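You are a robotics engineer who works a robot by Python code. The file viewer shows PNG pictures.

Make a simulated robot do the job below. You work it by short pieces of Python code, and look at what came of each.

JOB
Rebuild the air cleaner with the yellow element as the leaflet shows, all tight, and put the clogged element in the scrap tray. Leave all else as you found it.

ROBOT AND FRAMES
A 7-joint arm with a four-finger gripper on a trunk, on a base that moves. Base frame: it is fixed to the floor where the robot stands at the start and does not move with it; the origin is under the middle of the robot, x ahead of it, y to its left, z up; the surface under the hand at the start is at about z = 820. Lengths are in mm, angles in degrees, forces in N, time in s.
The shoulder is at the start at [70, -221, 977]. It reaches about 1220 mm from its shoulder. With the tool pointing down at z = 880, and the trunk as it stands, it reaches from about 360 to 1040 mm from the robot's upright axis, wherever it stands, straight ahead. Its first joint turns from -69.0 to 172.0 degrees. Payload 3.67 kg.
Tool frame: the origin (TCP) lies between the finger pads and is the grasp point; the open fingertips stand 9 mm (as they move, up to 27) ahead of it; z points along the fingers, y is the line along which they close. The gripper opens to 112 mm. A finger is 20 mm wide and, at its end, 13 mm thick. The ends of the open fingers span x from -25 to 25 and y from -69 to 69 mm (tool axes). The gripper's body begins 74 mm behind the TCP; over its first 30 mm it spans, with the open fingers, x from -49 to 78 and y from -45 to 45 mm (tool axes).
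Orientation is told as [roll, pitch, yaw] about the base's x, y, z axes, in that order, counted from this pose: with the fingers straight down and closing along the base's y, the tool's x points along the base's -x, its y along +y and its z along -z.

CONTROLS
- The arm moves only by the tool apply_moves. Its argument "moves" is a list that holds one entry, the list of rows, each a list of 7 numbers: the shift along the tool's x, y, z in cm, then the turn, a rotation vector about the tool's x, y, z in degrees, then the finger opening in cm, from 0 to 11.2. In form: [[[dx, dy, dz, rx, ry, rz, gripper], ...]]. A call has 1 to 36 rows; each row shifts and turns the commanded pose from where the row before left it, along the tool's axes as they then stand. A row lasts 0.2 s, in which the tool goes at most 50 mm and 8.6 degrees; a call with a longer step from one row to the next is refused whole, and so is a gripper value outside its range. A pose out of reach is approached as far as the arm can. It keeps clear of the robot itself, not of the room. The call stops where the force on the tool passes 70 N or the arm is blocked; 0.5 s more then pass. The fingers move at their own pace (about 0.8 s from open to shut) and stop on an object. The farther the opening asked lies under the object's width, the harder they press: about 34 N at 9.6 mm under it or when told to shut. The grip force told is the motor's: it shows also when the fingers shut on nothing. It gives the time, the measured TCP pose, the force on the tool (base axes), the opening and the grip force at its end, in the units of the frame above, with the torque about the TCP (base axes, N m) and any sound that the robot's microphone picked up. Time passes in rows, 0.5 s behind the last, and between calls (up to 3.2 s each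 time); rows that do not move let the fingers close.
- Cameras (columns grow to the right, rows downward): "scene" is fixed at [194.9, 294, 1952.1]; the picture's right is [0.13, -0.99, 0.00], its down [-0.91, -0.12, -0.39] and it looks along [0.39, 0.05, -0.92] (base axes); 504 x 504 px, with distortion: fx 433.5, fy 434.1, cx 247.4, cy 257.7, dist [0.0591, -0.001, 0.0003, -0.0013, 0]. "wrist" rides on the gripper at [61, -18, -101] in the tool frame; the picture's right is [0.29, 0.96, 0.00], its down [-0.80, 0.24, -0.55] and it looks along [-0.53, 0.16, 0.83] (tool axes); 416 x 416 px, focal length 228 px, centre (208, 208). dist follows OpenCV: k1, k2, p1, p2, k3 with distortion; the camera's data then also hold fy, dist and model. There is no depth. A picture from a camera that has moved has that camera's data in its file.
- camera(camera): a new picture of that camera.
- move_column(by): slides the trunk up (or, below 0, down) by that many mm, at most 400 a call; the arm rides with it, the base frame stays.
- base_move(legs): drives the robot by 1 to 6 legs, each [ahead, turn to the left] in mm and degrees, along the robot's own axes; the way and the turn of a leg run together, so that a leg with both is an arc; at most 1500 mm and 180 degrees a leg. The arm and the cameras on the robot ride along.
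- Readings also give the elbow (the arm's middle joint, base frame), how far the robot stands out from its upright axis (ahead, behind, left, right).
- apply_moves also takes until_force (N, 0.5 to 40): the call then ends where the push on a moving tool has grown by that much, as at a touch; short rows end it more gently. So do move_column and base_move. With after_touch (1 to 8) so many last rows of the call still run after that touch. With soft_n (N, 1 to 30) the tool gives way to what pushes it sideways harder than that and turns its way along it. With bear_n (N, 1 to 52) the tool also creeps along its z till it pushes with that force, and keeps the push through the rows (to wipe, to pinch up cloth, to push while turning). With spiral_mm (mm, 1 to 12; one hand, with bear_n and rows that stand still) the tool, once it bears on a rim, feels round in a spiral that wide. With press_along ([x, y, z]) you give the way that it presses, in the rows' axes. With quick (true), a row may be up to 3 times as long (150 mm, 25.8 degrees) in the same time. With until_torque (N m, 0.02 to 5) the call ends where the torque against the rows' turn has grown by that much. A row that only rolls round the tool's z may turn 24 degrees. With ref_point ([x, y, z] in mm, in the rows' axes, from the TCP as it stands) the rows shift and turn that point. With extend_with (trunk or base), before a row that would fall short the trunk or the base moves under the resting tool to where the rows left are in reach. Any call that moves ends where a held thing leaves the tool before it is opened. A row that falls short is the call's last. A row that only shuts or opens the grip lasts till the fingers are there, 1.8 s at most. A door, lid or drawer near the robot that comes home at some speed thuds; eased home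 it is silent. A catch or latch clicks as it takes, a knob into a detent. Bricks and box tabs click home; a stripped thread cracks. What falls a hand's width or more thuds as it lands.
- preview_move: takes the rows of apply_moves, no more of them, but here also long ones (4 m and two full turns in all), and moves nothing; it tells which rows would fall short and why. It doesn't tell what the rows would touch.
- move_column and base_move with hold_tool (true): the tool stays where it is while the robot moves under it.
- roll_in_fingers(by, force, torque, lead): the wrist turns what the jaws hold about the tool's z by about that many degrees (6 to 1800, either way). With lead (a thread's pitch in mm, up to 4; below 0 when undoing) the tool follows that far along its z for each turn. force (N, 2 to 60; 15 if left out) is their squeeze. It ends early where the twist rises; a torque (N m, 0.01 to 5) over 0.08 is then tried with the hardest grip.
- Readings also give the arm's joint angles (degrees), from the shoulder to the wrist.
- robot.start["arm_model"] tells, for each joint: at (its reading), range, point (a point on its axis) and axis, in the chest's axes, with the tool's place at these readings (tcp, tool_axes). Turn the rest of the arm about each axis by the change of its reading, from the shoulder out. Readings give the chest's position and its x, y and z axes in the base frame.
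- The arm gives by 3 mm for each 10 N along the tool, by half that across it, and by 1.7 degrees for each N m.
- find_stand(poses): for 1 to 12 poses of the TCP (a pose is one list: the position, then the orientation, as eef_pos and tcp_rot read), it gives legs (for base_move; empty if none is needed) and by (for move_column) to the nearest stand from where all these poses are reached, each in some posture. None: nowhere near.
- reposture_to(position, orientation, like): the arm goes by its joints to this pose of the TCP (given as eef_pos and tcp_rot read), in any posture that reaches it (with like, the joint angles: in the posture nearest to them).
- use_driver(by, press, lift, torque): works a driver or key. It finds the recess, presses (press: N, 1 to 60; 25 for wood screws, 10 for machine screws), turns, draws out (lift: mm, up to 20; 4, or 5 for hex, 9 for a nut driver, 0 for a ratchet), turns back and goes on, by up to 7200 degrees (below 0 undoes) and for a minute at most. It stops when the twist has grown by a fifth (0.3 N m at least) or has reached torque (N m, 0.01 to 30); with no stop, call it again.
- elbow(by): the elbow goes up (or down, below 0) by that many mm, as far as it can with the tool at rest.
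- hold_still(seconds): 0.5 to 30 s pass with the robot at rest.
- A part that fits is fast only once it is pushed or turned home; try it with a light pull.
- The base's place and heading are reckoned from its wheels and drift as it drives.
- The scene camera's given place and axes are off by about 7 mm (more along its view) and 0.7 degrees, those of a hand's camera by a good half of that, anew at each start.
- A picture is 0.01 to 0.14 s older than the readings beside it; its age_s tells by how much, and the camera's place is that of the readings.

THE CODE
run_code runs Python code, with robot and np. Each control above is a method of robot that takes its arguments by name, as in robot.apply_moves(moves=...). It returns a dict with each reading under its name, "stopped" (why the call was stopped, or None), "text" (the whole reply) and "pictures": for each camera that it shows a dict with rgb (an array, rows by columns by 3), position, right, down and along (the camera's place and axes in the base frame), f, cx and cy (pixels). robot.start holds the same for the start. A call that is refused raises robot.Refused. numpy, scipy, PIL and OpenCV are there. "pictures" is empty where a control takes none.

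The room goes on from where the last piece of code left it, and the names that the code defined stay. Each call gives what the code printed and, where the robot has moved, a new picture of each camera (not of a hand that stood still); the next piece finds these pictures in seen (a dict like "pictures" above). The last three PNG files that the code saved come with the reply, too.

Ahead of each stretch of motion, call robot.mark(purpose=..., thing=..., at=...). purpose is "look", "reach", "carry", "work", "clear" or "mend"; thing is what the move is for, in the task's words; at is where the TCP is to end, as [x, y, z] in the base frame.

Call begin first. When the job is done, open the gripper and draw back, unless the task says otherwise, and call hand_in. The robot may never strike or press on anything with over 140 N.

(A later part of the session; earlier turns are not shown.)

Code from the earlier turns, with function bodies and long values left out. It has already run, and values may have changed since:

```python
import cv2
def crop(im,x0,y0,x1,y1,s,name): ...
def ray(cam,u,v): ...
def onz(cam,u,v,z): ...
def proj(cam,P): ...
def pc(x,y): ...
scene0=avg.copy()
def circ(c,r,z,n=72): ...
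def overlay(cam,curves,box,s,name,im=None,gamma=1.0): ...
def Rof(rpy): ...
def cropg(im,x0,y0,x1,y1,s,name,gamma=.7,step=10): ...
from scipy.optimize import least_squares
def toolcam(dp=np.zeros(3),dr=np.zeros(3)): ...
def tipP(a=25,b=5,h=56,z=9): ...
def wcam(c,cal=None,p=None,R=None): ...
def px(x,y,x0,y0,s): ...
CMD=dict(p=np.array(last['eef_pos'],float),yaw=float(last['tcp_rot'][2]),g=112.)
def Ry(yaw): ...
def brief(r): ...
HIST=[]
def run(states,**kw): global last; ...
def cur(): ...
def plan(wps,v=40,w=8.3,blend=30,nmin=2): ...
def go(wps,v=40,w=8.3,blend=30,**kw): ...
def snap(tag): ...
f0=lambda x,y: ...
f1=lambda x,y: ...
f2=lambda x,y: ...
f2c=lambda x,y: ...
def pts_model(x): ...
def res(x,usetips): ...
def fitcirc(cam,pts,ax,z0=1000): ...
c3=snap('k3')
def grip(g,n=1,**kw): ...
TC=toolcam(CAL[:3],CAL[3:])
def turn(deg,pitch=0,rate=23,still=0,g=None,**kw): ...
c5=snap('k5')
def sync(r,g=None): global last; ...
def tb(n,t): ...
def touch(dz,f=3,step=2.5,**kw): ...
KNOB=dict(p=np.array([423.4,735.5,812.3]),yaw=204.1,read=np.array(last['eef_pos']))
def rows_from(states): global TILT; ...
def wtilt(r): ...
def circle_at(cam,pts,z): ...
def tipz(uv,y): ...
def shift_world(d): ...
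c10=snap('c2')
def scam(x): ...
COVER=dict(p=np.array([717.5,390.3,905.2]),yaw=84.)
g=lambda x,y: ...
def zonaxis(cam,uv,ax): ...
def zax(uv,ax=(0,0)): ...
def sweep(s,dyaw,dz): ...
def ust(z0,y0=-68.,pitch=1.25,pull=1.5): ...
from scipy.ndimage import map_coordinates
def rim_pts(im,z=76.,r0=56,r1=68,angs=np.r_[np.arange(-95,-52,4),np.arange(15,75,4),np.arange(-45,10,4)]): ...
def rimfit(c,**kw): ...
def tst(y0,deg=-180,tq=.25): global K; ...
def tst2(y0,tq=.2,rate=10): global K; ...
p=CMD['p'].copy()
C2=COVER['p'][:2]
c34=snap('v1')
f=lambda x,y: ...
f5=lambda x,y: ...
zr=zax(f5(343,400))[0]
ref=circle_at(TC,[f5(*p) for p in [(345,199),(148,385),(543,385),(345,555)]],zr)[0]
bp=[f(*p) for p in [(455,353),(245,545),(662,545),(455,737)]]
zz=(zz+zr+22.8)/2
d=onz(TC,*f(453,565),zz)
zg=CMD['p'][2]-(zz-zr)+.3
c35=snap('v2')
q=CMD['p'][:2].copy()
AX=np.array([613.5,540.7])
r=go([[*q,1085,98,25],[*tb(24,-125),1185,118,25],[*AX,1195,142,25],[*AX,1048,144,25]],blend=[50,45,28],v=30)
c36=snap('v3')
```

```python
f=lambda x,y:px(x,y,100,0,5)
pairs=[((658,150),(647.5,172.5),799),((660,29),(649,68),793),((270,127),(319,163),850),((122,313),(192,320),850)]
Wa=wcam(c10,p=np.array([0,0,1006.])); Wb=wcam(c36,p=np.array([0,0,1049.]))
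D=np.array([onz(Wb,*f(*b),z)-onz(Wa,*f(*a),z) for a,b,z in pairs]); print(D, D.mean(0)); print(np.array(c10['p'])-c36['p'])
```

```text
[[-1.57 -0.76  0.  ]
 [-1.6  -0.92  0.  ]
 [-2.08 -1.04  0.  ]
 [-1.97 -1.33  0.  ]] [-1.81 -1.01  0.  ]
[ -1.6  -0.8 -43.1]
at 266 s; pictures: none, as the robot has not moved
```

```python
A=CMD['p'][:2]+[-1.9,-1.0]; z0=CMD['p'][2]
r=run([np.array([*A,z0-dz,144,25]) for dz in np.arange(3,52,2.5)],until_force=6)
c37=snap('v4'); crop(np.hstack([c['rgb'][0:260,110:310] for c in (c10,c37)]),0,0,400,260,3,'b.png')
```

```text
t 270.9 pos [613.2, 540.9, 1006.9] rot [0.0, 0.1, 143.5] F [0.2, 0.1, -2.6] T [-0.01, 0.01, -0.01] open 41.9 gf 33.6 j [135.3, 22.6, 33.7, 102.9, -48.7, -55.4, -45.3] stop stopped in row 20: the force on the tool changed by as much as was asked; the commanded pose now lies on the row's line, as far along as the tool got
    {"joints allow a turn about the tool's z of": [200.0, -140.0], 'stopped in row 20': "the force on the tool changed by as much as was asked; the commanded pose now lies on the row's line, as far along as the tool got"}
    cmd [613.2, 540.9, 1006.9] 143.5 25.0 trunk [-605.0, 235.0]
at 271 s; pictures: scene, wrist, b.png
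```

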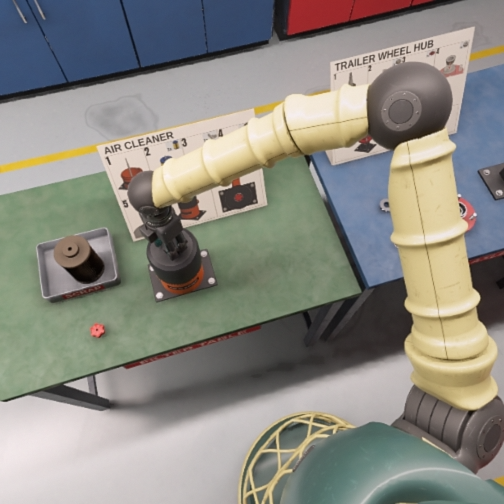

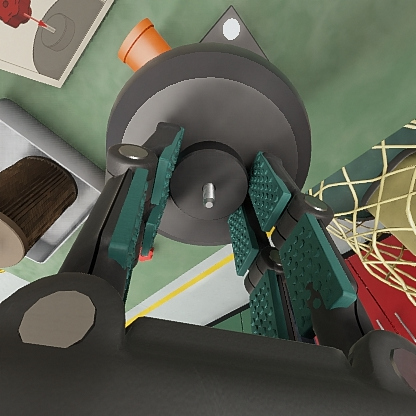

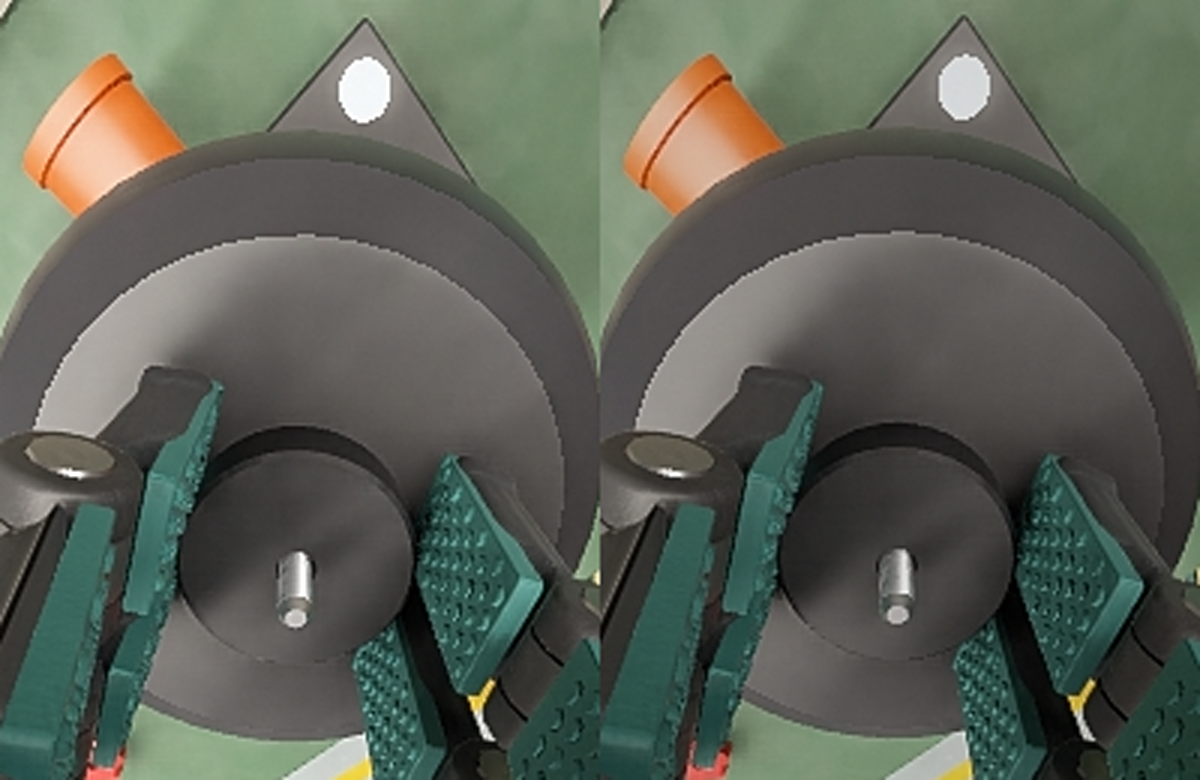

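```python
robot.mark(purpose='clear',thing='cover',at=[*AX,1060])
s1=cur()+np.array([0,0,-.9,0,0]); s2=s1.copy(); s2[4]=58
run([s1,s2])
robot.mark(purpose='reach',thing='red knob',at=list(KNOB['p']))
p=CMD['p'].copy(); K2=KNOB['p'][:2]
r=go([[p[0],p[1],1066,144,56],[*tb(-55,140),1064,144,54],[*K2,960,144,52],[*K2,838,144,52]],blend=[22,55,50])
c38=snap('q1'); cropg(c38['rgb'],150,100,270,240,7,'b.png',gamma=.9); print(wtilt(r))
```

```text
t 271.7 pos [612.9, 541.0, 1006.6] rot [0.0, 0.1, 143.5] F [0.5, 0.1, 0.9] T [0.01, 0.01, 0.03] open 57.6 gf 0.0 j [135.3, 22.6, 33.7, 103.0, -48.7, -55.3, -45.3] stop None
    {"joints allow a turn about the tool's z of": [200.0, -140.0]}
    cmd [613.2, 540.9, 1006.0] 143.5 58.0 trunk [-605.0, 235.0]
t 275.4 pos [422.6, 733.4, 837.2] rot [0.1, 0.0, 144.3] F [-0.4, 0.2, 0.2] T [0.0, -0.01, 0.03] open 51.6 gf 0.1 j [116.1, -4.0, 38.4, 82.7, -45.3, -48.5, -35.3] stop None
    {"joints allow a turn about the tool's z of": [110.0, -150.0]}
    cmd [423.4, 735.5, 838.0] 144.0 52.0 trunk [-605.0, 235.0]
[-0.08  0.06  0.  ]
at 275 s; pictures: scene, wrist, b.png
```

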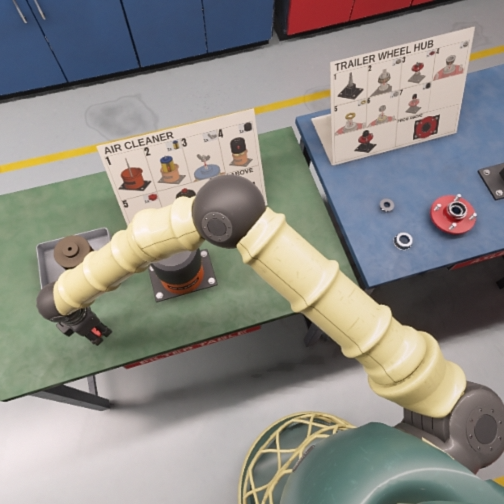

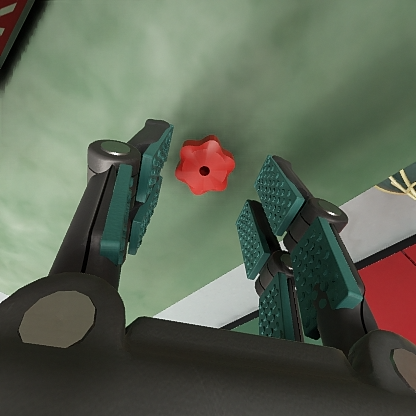

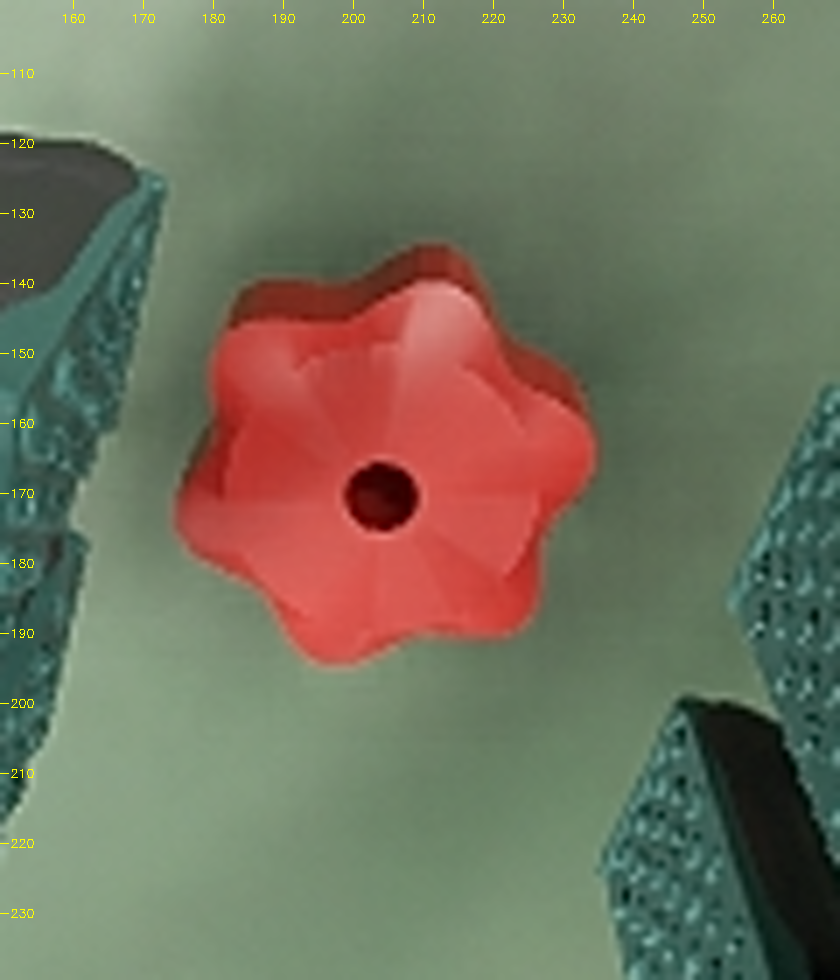

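```python
def knob_outline(c,z,cen):
    im=c['rgb'].astype(float); sig=(im[...,0]-im[...,1]); out=[]
    for a in np.radians(np.arange(62,265,2)):
        rr=np.linspace(12,23,111); P=np.stack([cen[0]+rr*np.cos(a),cen[1]+rr*np.sin(a),np.full_like(rr,z)],1); uv=proj(TC,P)
        v=map_coordinates(sig,[uv[:,1],uv[:,0]],order=1); lo=v[-8:].mean(); i=np.nonzero(v>lo+40)[0][-1]; hi=v[max(0,i-20):max(1,i-10)].mean()
        out.append(rr[np.nonzero(v>(lo+hi)/2)[0][-1]])
    return np.array(out)
h3=px(288,423,150,110,5); h38=px(381,496,150,100,7)
o3=knob_outline(c3,4.5,onz(TC,*h3,1.5)); print(o3.mean(),o3[:15].mean()+o3[-15:].mean())
for z in (24,26,28,30,32):
    o=knob_outline(c38,z+3,onz(TC,*h38,z)); print(z,onz(TC,*h38,z),o.mean(),o[:15].mean()+o[-15:].mean())
```

```text
17.82450980392157 35.77333333333333
24 [ 2.79 -3.39 24.  ] 17.28627450980392 34.53333333333333
26 [ 1.9  -3.16 26.  ] 17.55294117647059 35.07333333333333
28 [ 1.02 -2.92 28.  ] 17.817647058823532 35.620000000000005
30 [ 0.13 -2.69 30.  ] 18.073529411764707 36.13333333333333
32 [-0.76 -2.45 32.  ] 18.337254901960787 36.68666666666667
at 275 s; pictures: none, as the robot has not moved
```

```python
q=CMD['p'][:2]+shift_world([.9,-2.85]); zg=CMD['p'][2]-26.3
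r=go([[*q,zg+12,144,50],[*q,zg,144,48]],v=10,blend=4,until_force=4)
if not r['stopped']:
    r=grip(20,2); c39=snap('q2'); cropg(c39['rgb'],150,110,320,280,5,'a.png',gamma=.9)
    if 32<r['opening']<37:
        robot.mark(purpose='carry',thing='red knob',at=[*AX,1026])
        r=go([[*q,965,144,20],[*tb(-55,140),1078,144,20],[*AX,1078,144,20],[*AX,1047,144,20]],blend=[50,55,16],v=34)
        c40=snap('q3'); cropg(c40['rgb'],110,0,310,240,5,'b.png',gamma=.7); print(wtilt(r))
```

```text
t 277.1 pos [423.7, 736.1, 810.3] rot [0.2, 0.0, 144.3] F [0.5, -1.1, 0.1] T [0.02, 0.02, 0.0] open 49.1 gf 0.0 j [114.0, -4.7, 37.3, 81.3, -45.6, -47.3, -35.6] stop None
    {"joints allow a turn about the tool's z of": [110.0, -150.0]}
    cmd [425.8, 737.28, 811.7] 144.0 48.0 trunk [-605.0, 235.0]
t 277.9 pos [423.8, 736.2, 810.1] rot [0.2, 0.0, 144.3] F [-0.9, -0.7, 0.2] T [-0.03, 0.02, -0.01] open 33.6 gf 33.8 j [113.9, -4.7, 37.3, 81.3, -45.6, -47.3, -35.6] stop None
    {'mean force': [0.03, -0.47, -0.2], "joints allow a turn about the tool's z of": [110.0, -150.0]}
    cmd [425.8, 737.28, 811.7] 144.0 20.0 trunk [-605.0, 235.0]
t 282.3 pos [613.5, 541.0, 1047.5] rot [0.2, 0.0, 144.3] F [-0.3, 0.8, -0.1] T [0.0, 0.01, -0.01] open 33.6 gf 34.0 j [137.6, 23.7, 35.1, 102.2, -47.3, -59.0, -47.0] stop None
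    {"joints allow a turn about the tool's z of": [200.0, -140.0]}
    cmd [613.5, 540.7, 1047.0] 144.0 20.0 trunk [-605.0, 235.0]
[-0.16  0.12 -0.  ]
at 282 s; pictures: scene, wrist, a.png, b.png
```

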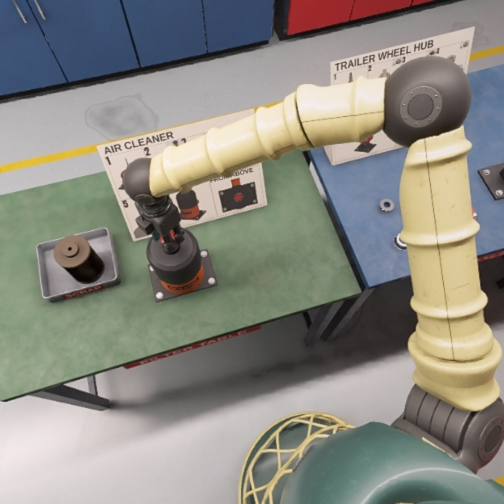

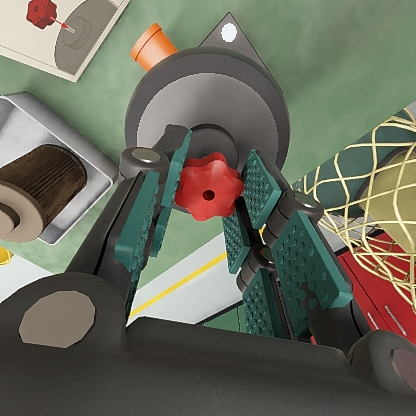

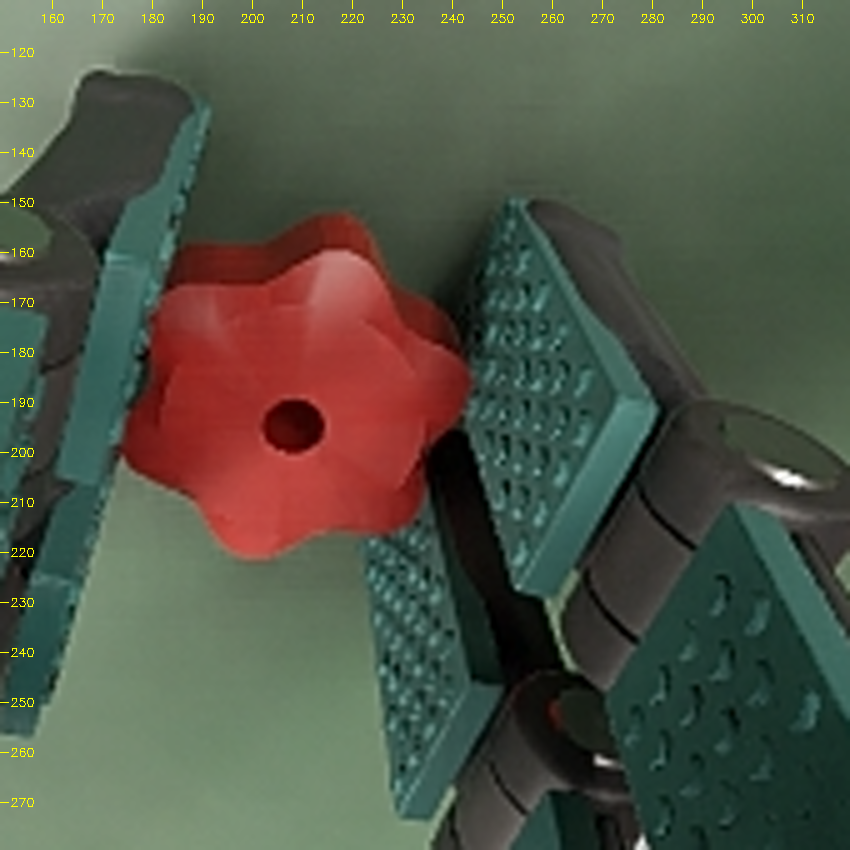

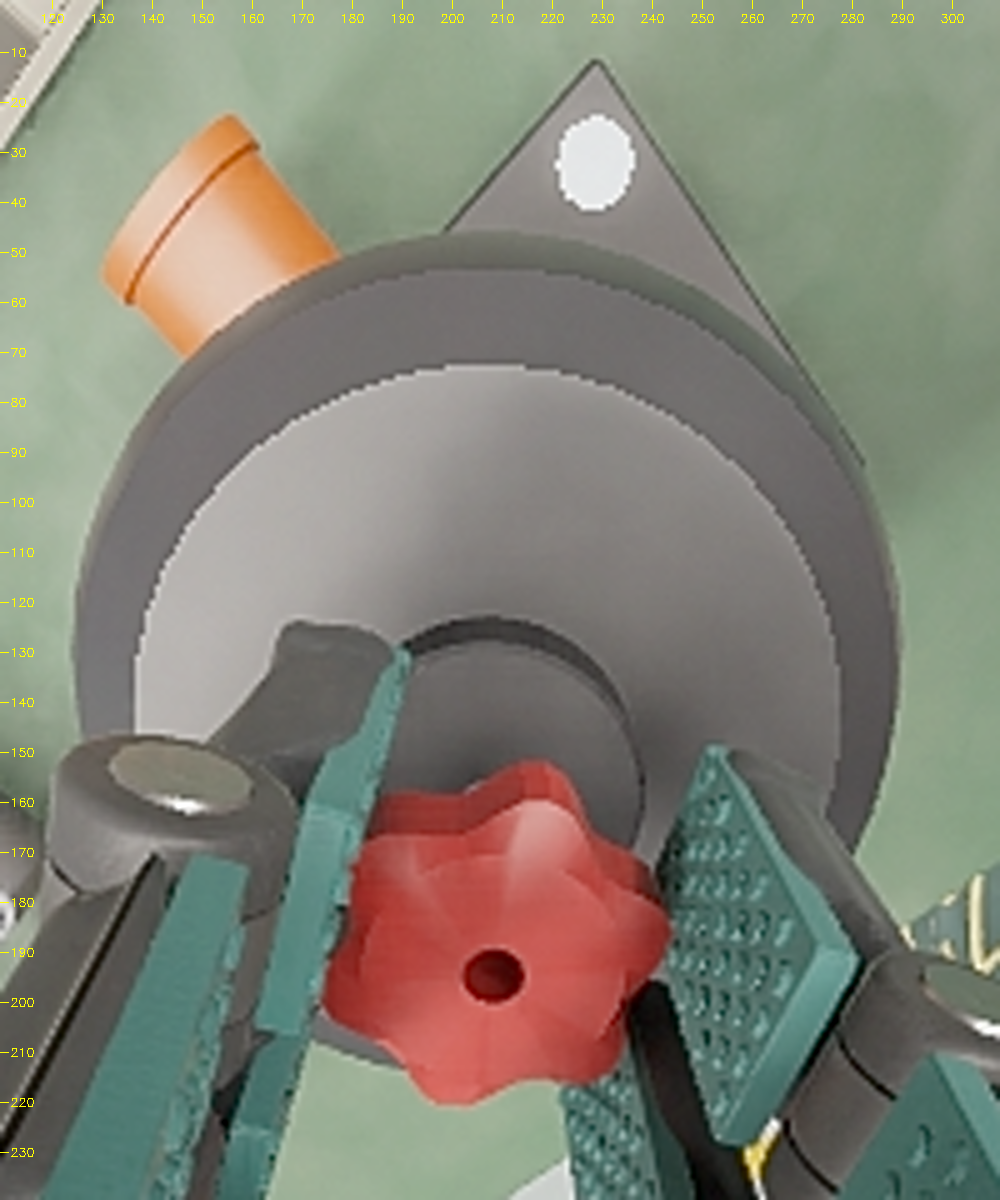

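```python
def topfit(c,z):
    g=cv2.GaussianBlur(c['rgb'].astype(float).mean(2),(0,0),.7); out=[]
    for a in np.radians(np.arange(-85,62,3)):
        rr=np.linspace(47,56,91); P=np.stack([rr*np.cos(a),rr*np.sin(a),np.full_like(rr,z)],1); uv=proj(TC,P)
        v=map_coordinates(g,[uv[:,1],uv[:,0]],order=3); out.append(P[np.argmin(np.gradient(v)),:2])
    P=np.array(out); s=least_squares(lambda x:np.linalg.norm(P-x[:2],axis=1)-x[2],[0,0,52],loss='soft_l1',f_scale=.2); return s.x
ref=topfit(c10,19.5); print(ref,topfit(c37,20.3),topfit(c5,36.3))
from scipy.optimize import brentq
zz=brentq(lambda z:topfit(c40,z)[2]-ref[2],56,66); print(zz,topfit(c40,zz),topfit(c40,60.5))
d=topfit(c40,(zz+60.5)/2)[:2]-ref[:2]; print(d)
A=CMD['p'][:2]+shift_world(np.clip(d,-1.2,1.2)); z0=CMD['p'][2]
r=run([np.array([*A,z0-dz,144,20]) for dz in np.arange(1.5,28,1.5)],until_force=4)
c41=snap('q4'); cropg(c41['rgb'],150,110,320,280,5,'b.png',gamma=.8)
```

```text
[ 0.8  -0.23 51.28] [ 1.07 -0.19 51.39] [ 0.33 -0.14 51.09]
59.822252328865986 [ 0.41 -0.95 51.28] [ 0.2  -0.9  51.47]
[-0.45 -0.7 ]
t 285.9 pos [613.1, 541.0, 1026.1] rot [0.5, 0.2, 144.2] F [2.6, -3.3, 0.6] T [0.0, -0.08, 0.04] open 33.6 gf 33.6 j [136.4, 23.0, 34.3, 102.4, -47.8, -57.5, -46.7] stop stopped in row 15: the force on the tool changed by as much as was asked; the commanded pose now lies on the row's line, as far along as the tool got
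    {"joints allow a turn about the tool's z of": [200.0, -140.0], 'stopped in row 15': "the force on the tool changed by as much as was asked; the commanded pose now lies on the row's line, as far along as the tool got"}
    cmd [613.1, 541.0, 1026.1] 144.2 20.0 trunk [-605.0, 235.0]
at 286 s; pictures: scene, wrist, b.png
```

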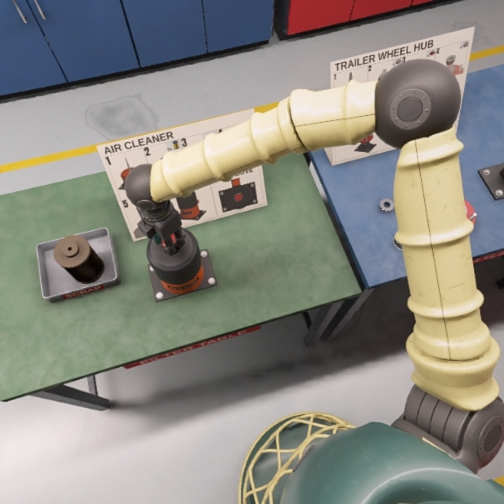

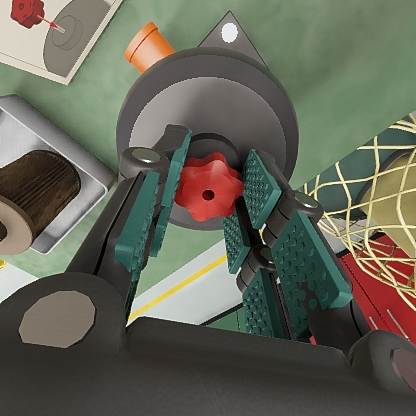

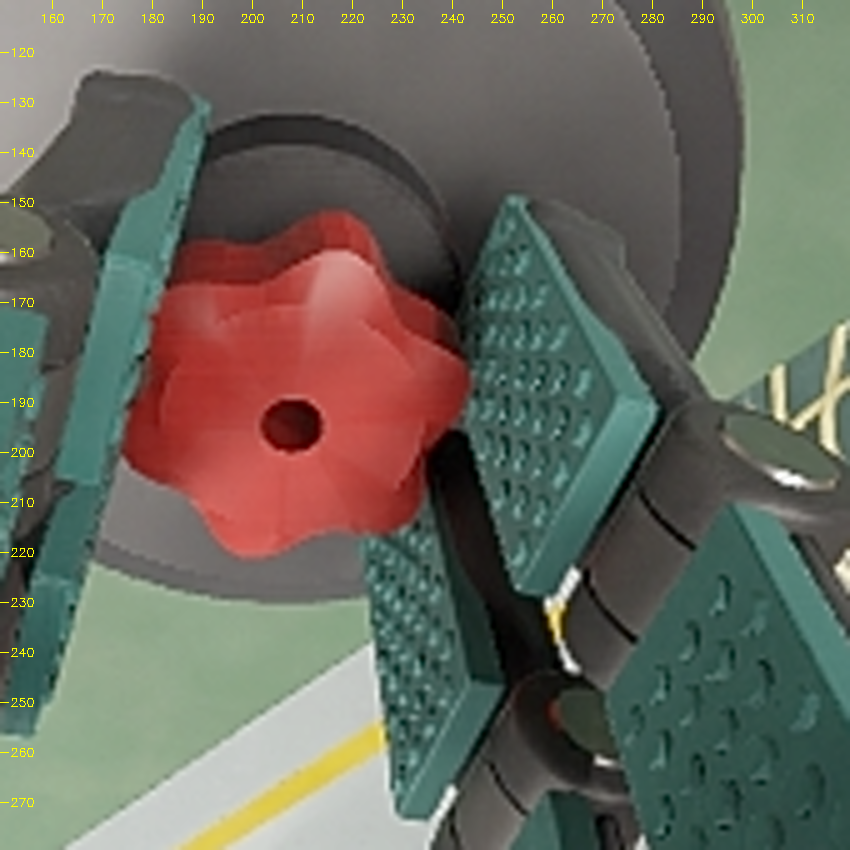

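```python
robot.mark(purpose='work',thing='red knob',at=[*AX,1021.5])
s=cur(); r=run([s+np.array([.4,-.5,-.9,-60,0])*u for u in (.2,.5,.8,1)],until_torque=.25)
if not r['stopped']:
    r=robot.roll_in_fingers(by=1800,force=20,torque=.6,lead=1.1); print(r['text']); sync(r)
c42=snap('q5'); cropg(c42['rgb'],150,110,320,280,5,'b.png',gamma=.8)
```

```text
t 287.1 pos [612.6, 540.6, 1025.9] rot [0.2, 0.0, 84.1] F [-1.5, -1.0, 3.7] T [-0.06, -0.06, 0.05] open 33.6 gf 33.6 j [142.0, 13.6, 22.8, 102.7, -32.3, -49.3, 2.1] stop None
    {"joints allow a turn about the tool's z of": [140.0, -200.0]}
    cmd [613.5, 540.5, 1025.2] 84.2 20.0 trunk [-605.0, 235.0]
time: 348.2
eef_pos: [614.2, 539.5, 1022.6]
tcp_rot: [0.2, 0.0, -38.4]
wrist_force: [0.4, -0.6, 0.1]
mean force: [0.23, -0.64, -0.55]
ft_torque: [0.04, -0.01, 0.05]
opening: 50.3
grasp_force: 0.0
joint angles: [146.7, -9.9, 1.3, 103.0, 10.9, -43.4, 90.0]
elbow: [396.6, 255.9, 1567.5]
trunk travel left (down, up): [-606.0, 234.0]
robot x, y, heading: [61.5, 29.8, 52.9]
stands out: [796.0, 280.0, 300.0, 300.0]
chest position: [60.8, 31.5, 1158.0]
chest axes: [[0.6036, 0.7973, -0.0002], [-0.7973, 0.6036, 0.0], [0.0002, 0.0002, 1.0]]
fingers rolled: 1380.0
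strokes: 9
t 348.2 pos [614.2, 539.5, 1022.6] rot [0.2, 0.0, -38.4] F [0.4, -0.6, 0.1] T [0.04, -0.01, 0.05] open 50.3 gf 0.0 j [146.7, -9.9, 1.3, 103.0, 10.9, -43.4, 90.0] stop None
    {'mean force': [0.23, -0.64, -0.55], 'fingers rolled': 1380.0, 'strokes': 9}
    cmd [614.2, 539.5, 1022.6] -38.4 50.3 trunk [-606.0, 234.0]
at 348 s; pictures: scene, wrist, b.png
```

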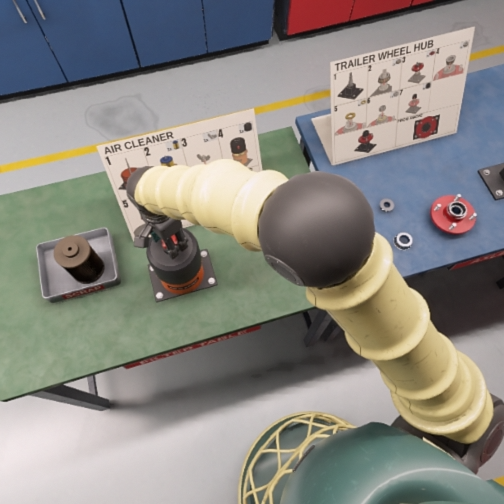

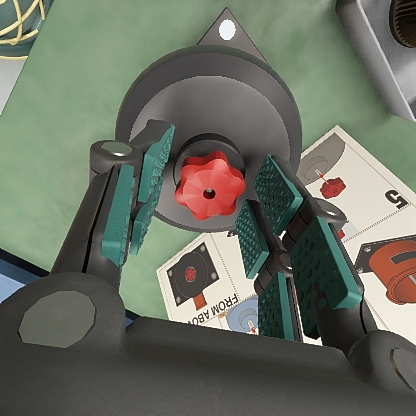

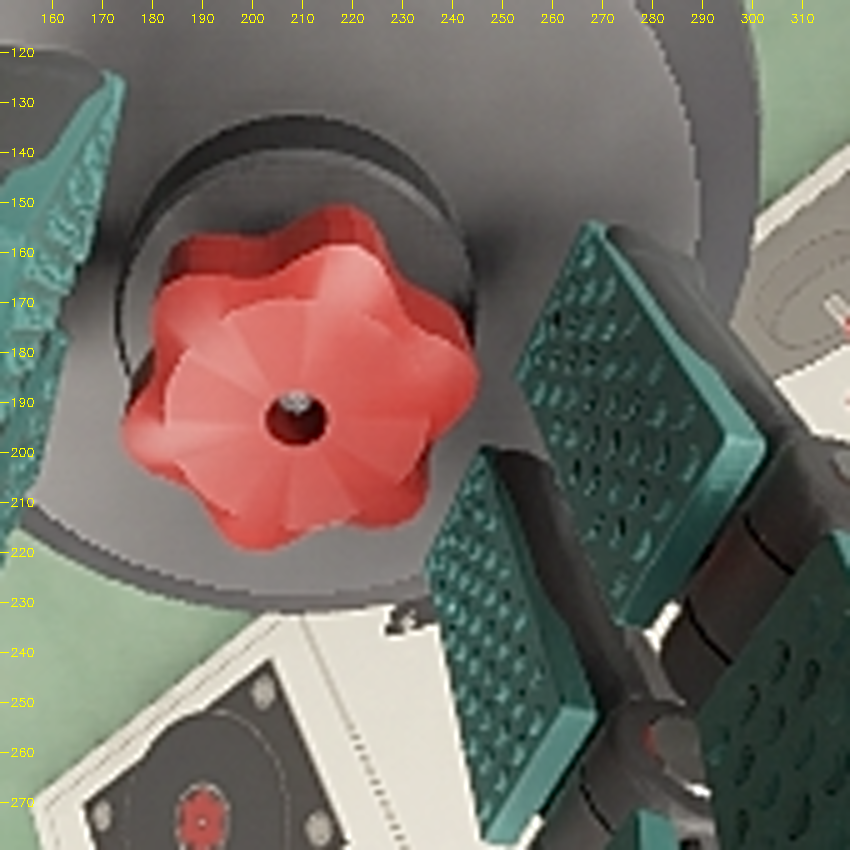

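```python
robot.mark(purpose='work',thing='red knob',at=[*AX,1022])
r=robot.roll_in_fingers(by=360,force=20,torque=.6,lead=1.0); print(r['text']); sync(r)
c43=snap('q6'); crop(np.hstack([c['rgb'][120:240,155:260] for c in (c3,c42,c43)]),0,0,315,120,4,'b.png')
```

```text
time: 361.4
eef_pos: [613.8, 539.7, 1023.7]
tcp_rot: [-0.1, -0.1, 168.5]
wrist_force: [0.8, 0.0, 0.1]
mean force: [-1.01, 0.06, 0.12]
ft_torque: [-0.01, 0.02, -0.02]
opening: 50.3
grasp_force: 0.0
joint angles: [135.5, 24.1, 35.4, 102.8, -49.6, -57.4, -69.8]
elbow: [652.8, 123.0, 1483.7]
trunk travel left (down, up): [-607.0, 233.0]
robot x, y, heading: [61.5, 29.8, 52.9]
stands out: [809.0, 280.0, 300.0, 508.0]
chest position: [60.9, 31.2, 1158.0]
chest axes: [[0.6036, 0.7973, -0.0001], [-0.7973, 0.6036, 0.0003], [0.0003, -0.0001, 1.0]]
fingers rolled: 26.0
strokes: 2
stopped: the twist at the wrist rose to the torque asked for
t 361.4 pos [613.8, 539.7, 1023.7] rot [-0.1, -0.1, 168.5] F [0.8, 0.0, 0.1] T [-0.01, 0.02, -0.02] open 50.3 gf 0.0 j [135.5, 24.1, 35.4, 102.8, -49.6, -57.4, -69.8] stop the twist at the wrist rose to the torque asked for
    {'mean force': [-1.01, 0.06, 0.12], 'fingers rolled': 26.0, 'strokes': 2}
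    cmd [613.8, 539.7, 1023.7] 168.5 50.3 trunk [-607.0, 233.0]
at 361 s; pictures: scene, wrist, b.png
```

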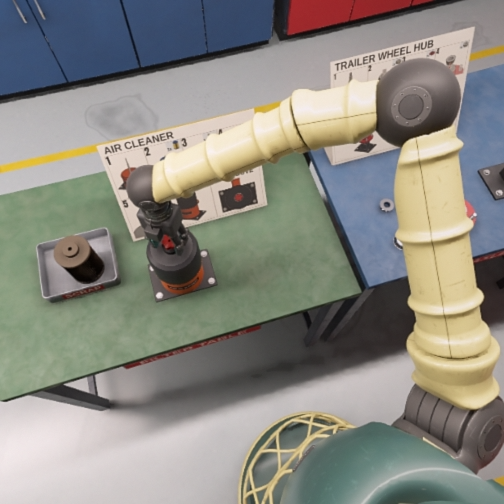

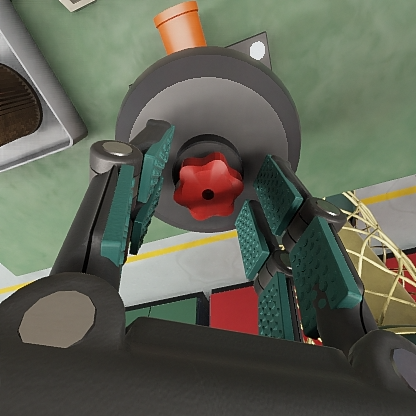

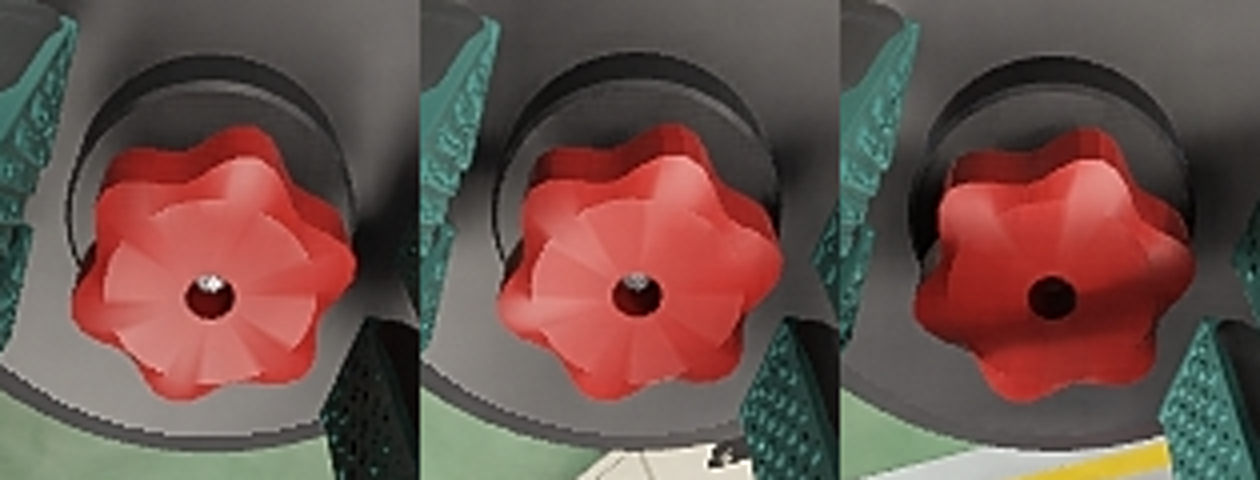

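```python
p=CMD['p'].copy()
robot.mark(purpose='clear',thing='red knob',at=[p[0],p[1],1190])
r=go([[p[0],p[1],1190,CMD['yaw'],112]])
c44=snap('end'); crop(np.vstack([scene0[100:350,20:470],c44['scene'][100:350,20:470]]),0,0,450,500,2.4,'a.png')
crop(np.hstack([scene0[215:310,135:230],c44['scene'][215:310,135:230]]),0,0,190,95,6,'b.png')
print([h[2]['text'] for h in HIST if 'sound' in h[2]['text'].lower()])
```

```text
t 363.3 pos [614.3, 540.3, 1190.2] rot [-0.2, -0.2, 168.6] F [0.2, -0.2, -0.7] T [0.0, -0.01, -0.02] open 111.3 gf 0.0 j [144.2, 25.3, 40.2, 96.4, -42.3, -72.0, -74.5] stop None
    {"joints allow a turn about the tool's z of": [210.0, -110.0]}
    cmd [613.8, 539.7, 1190.0] 168.5 112.0 trunk [-607.0, 233.0]
[]
at 363 s; pictures: scene, wrist, a.png, b.png
```

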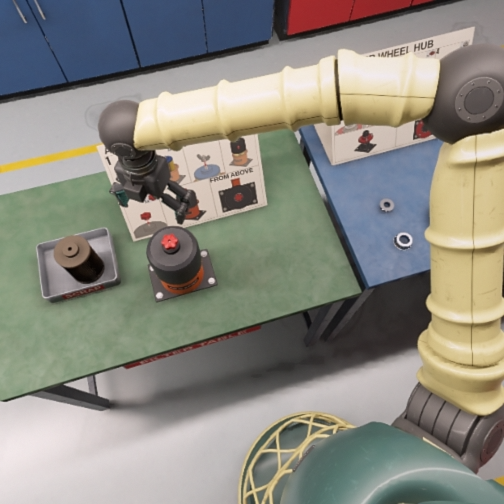

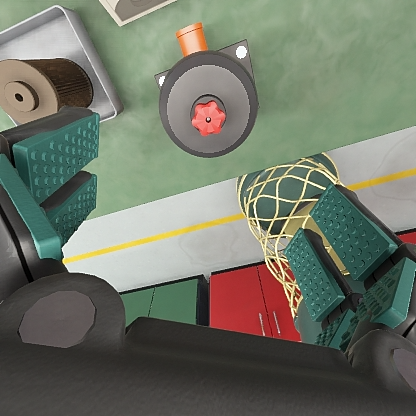

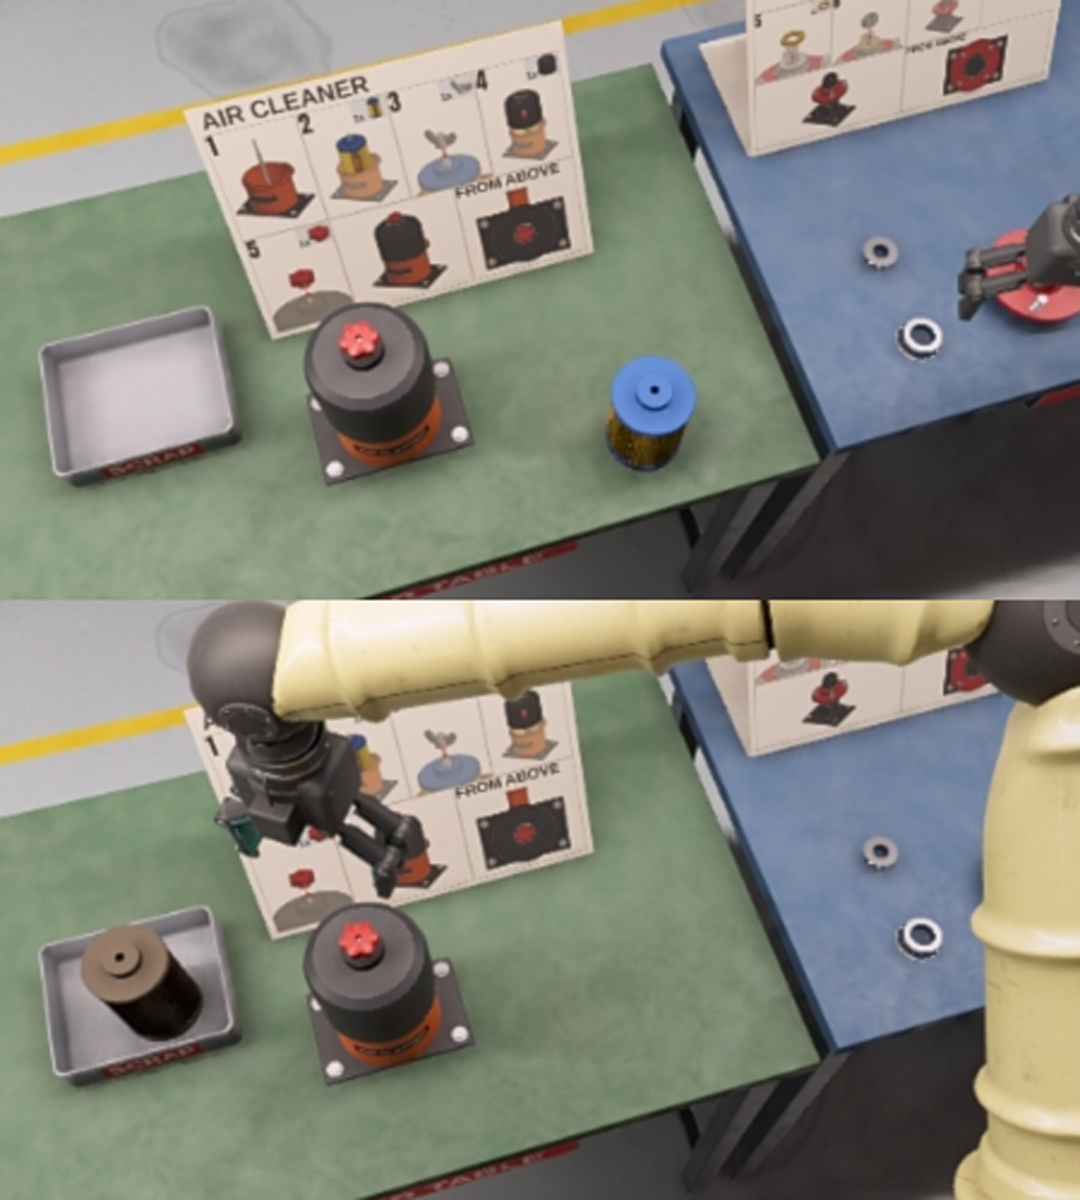

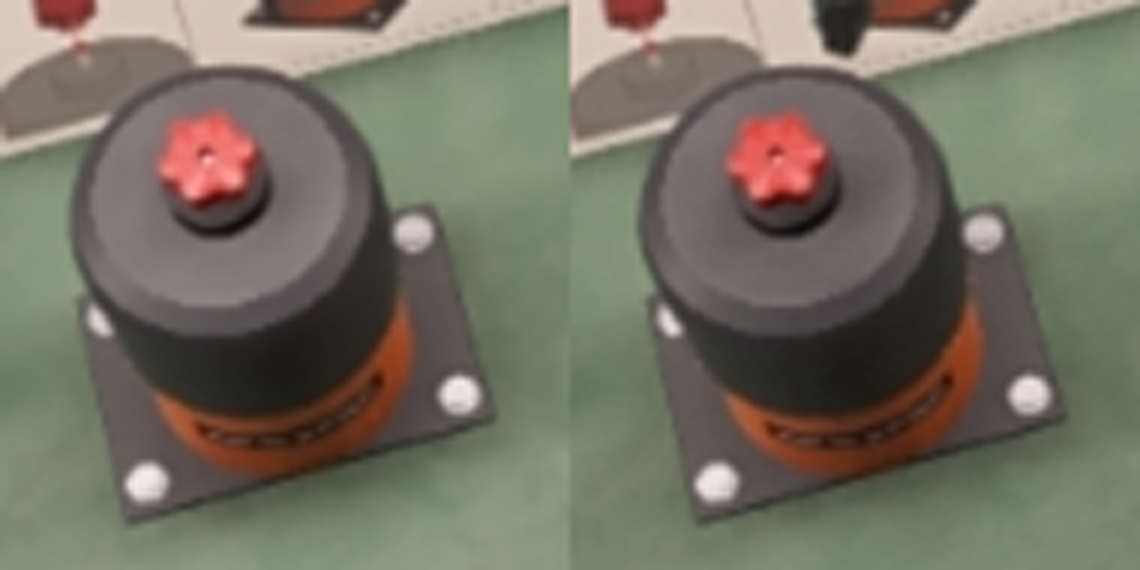

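Request:
hand_in()

```text
Handed in.
```

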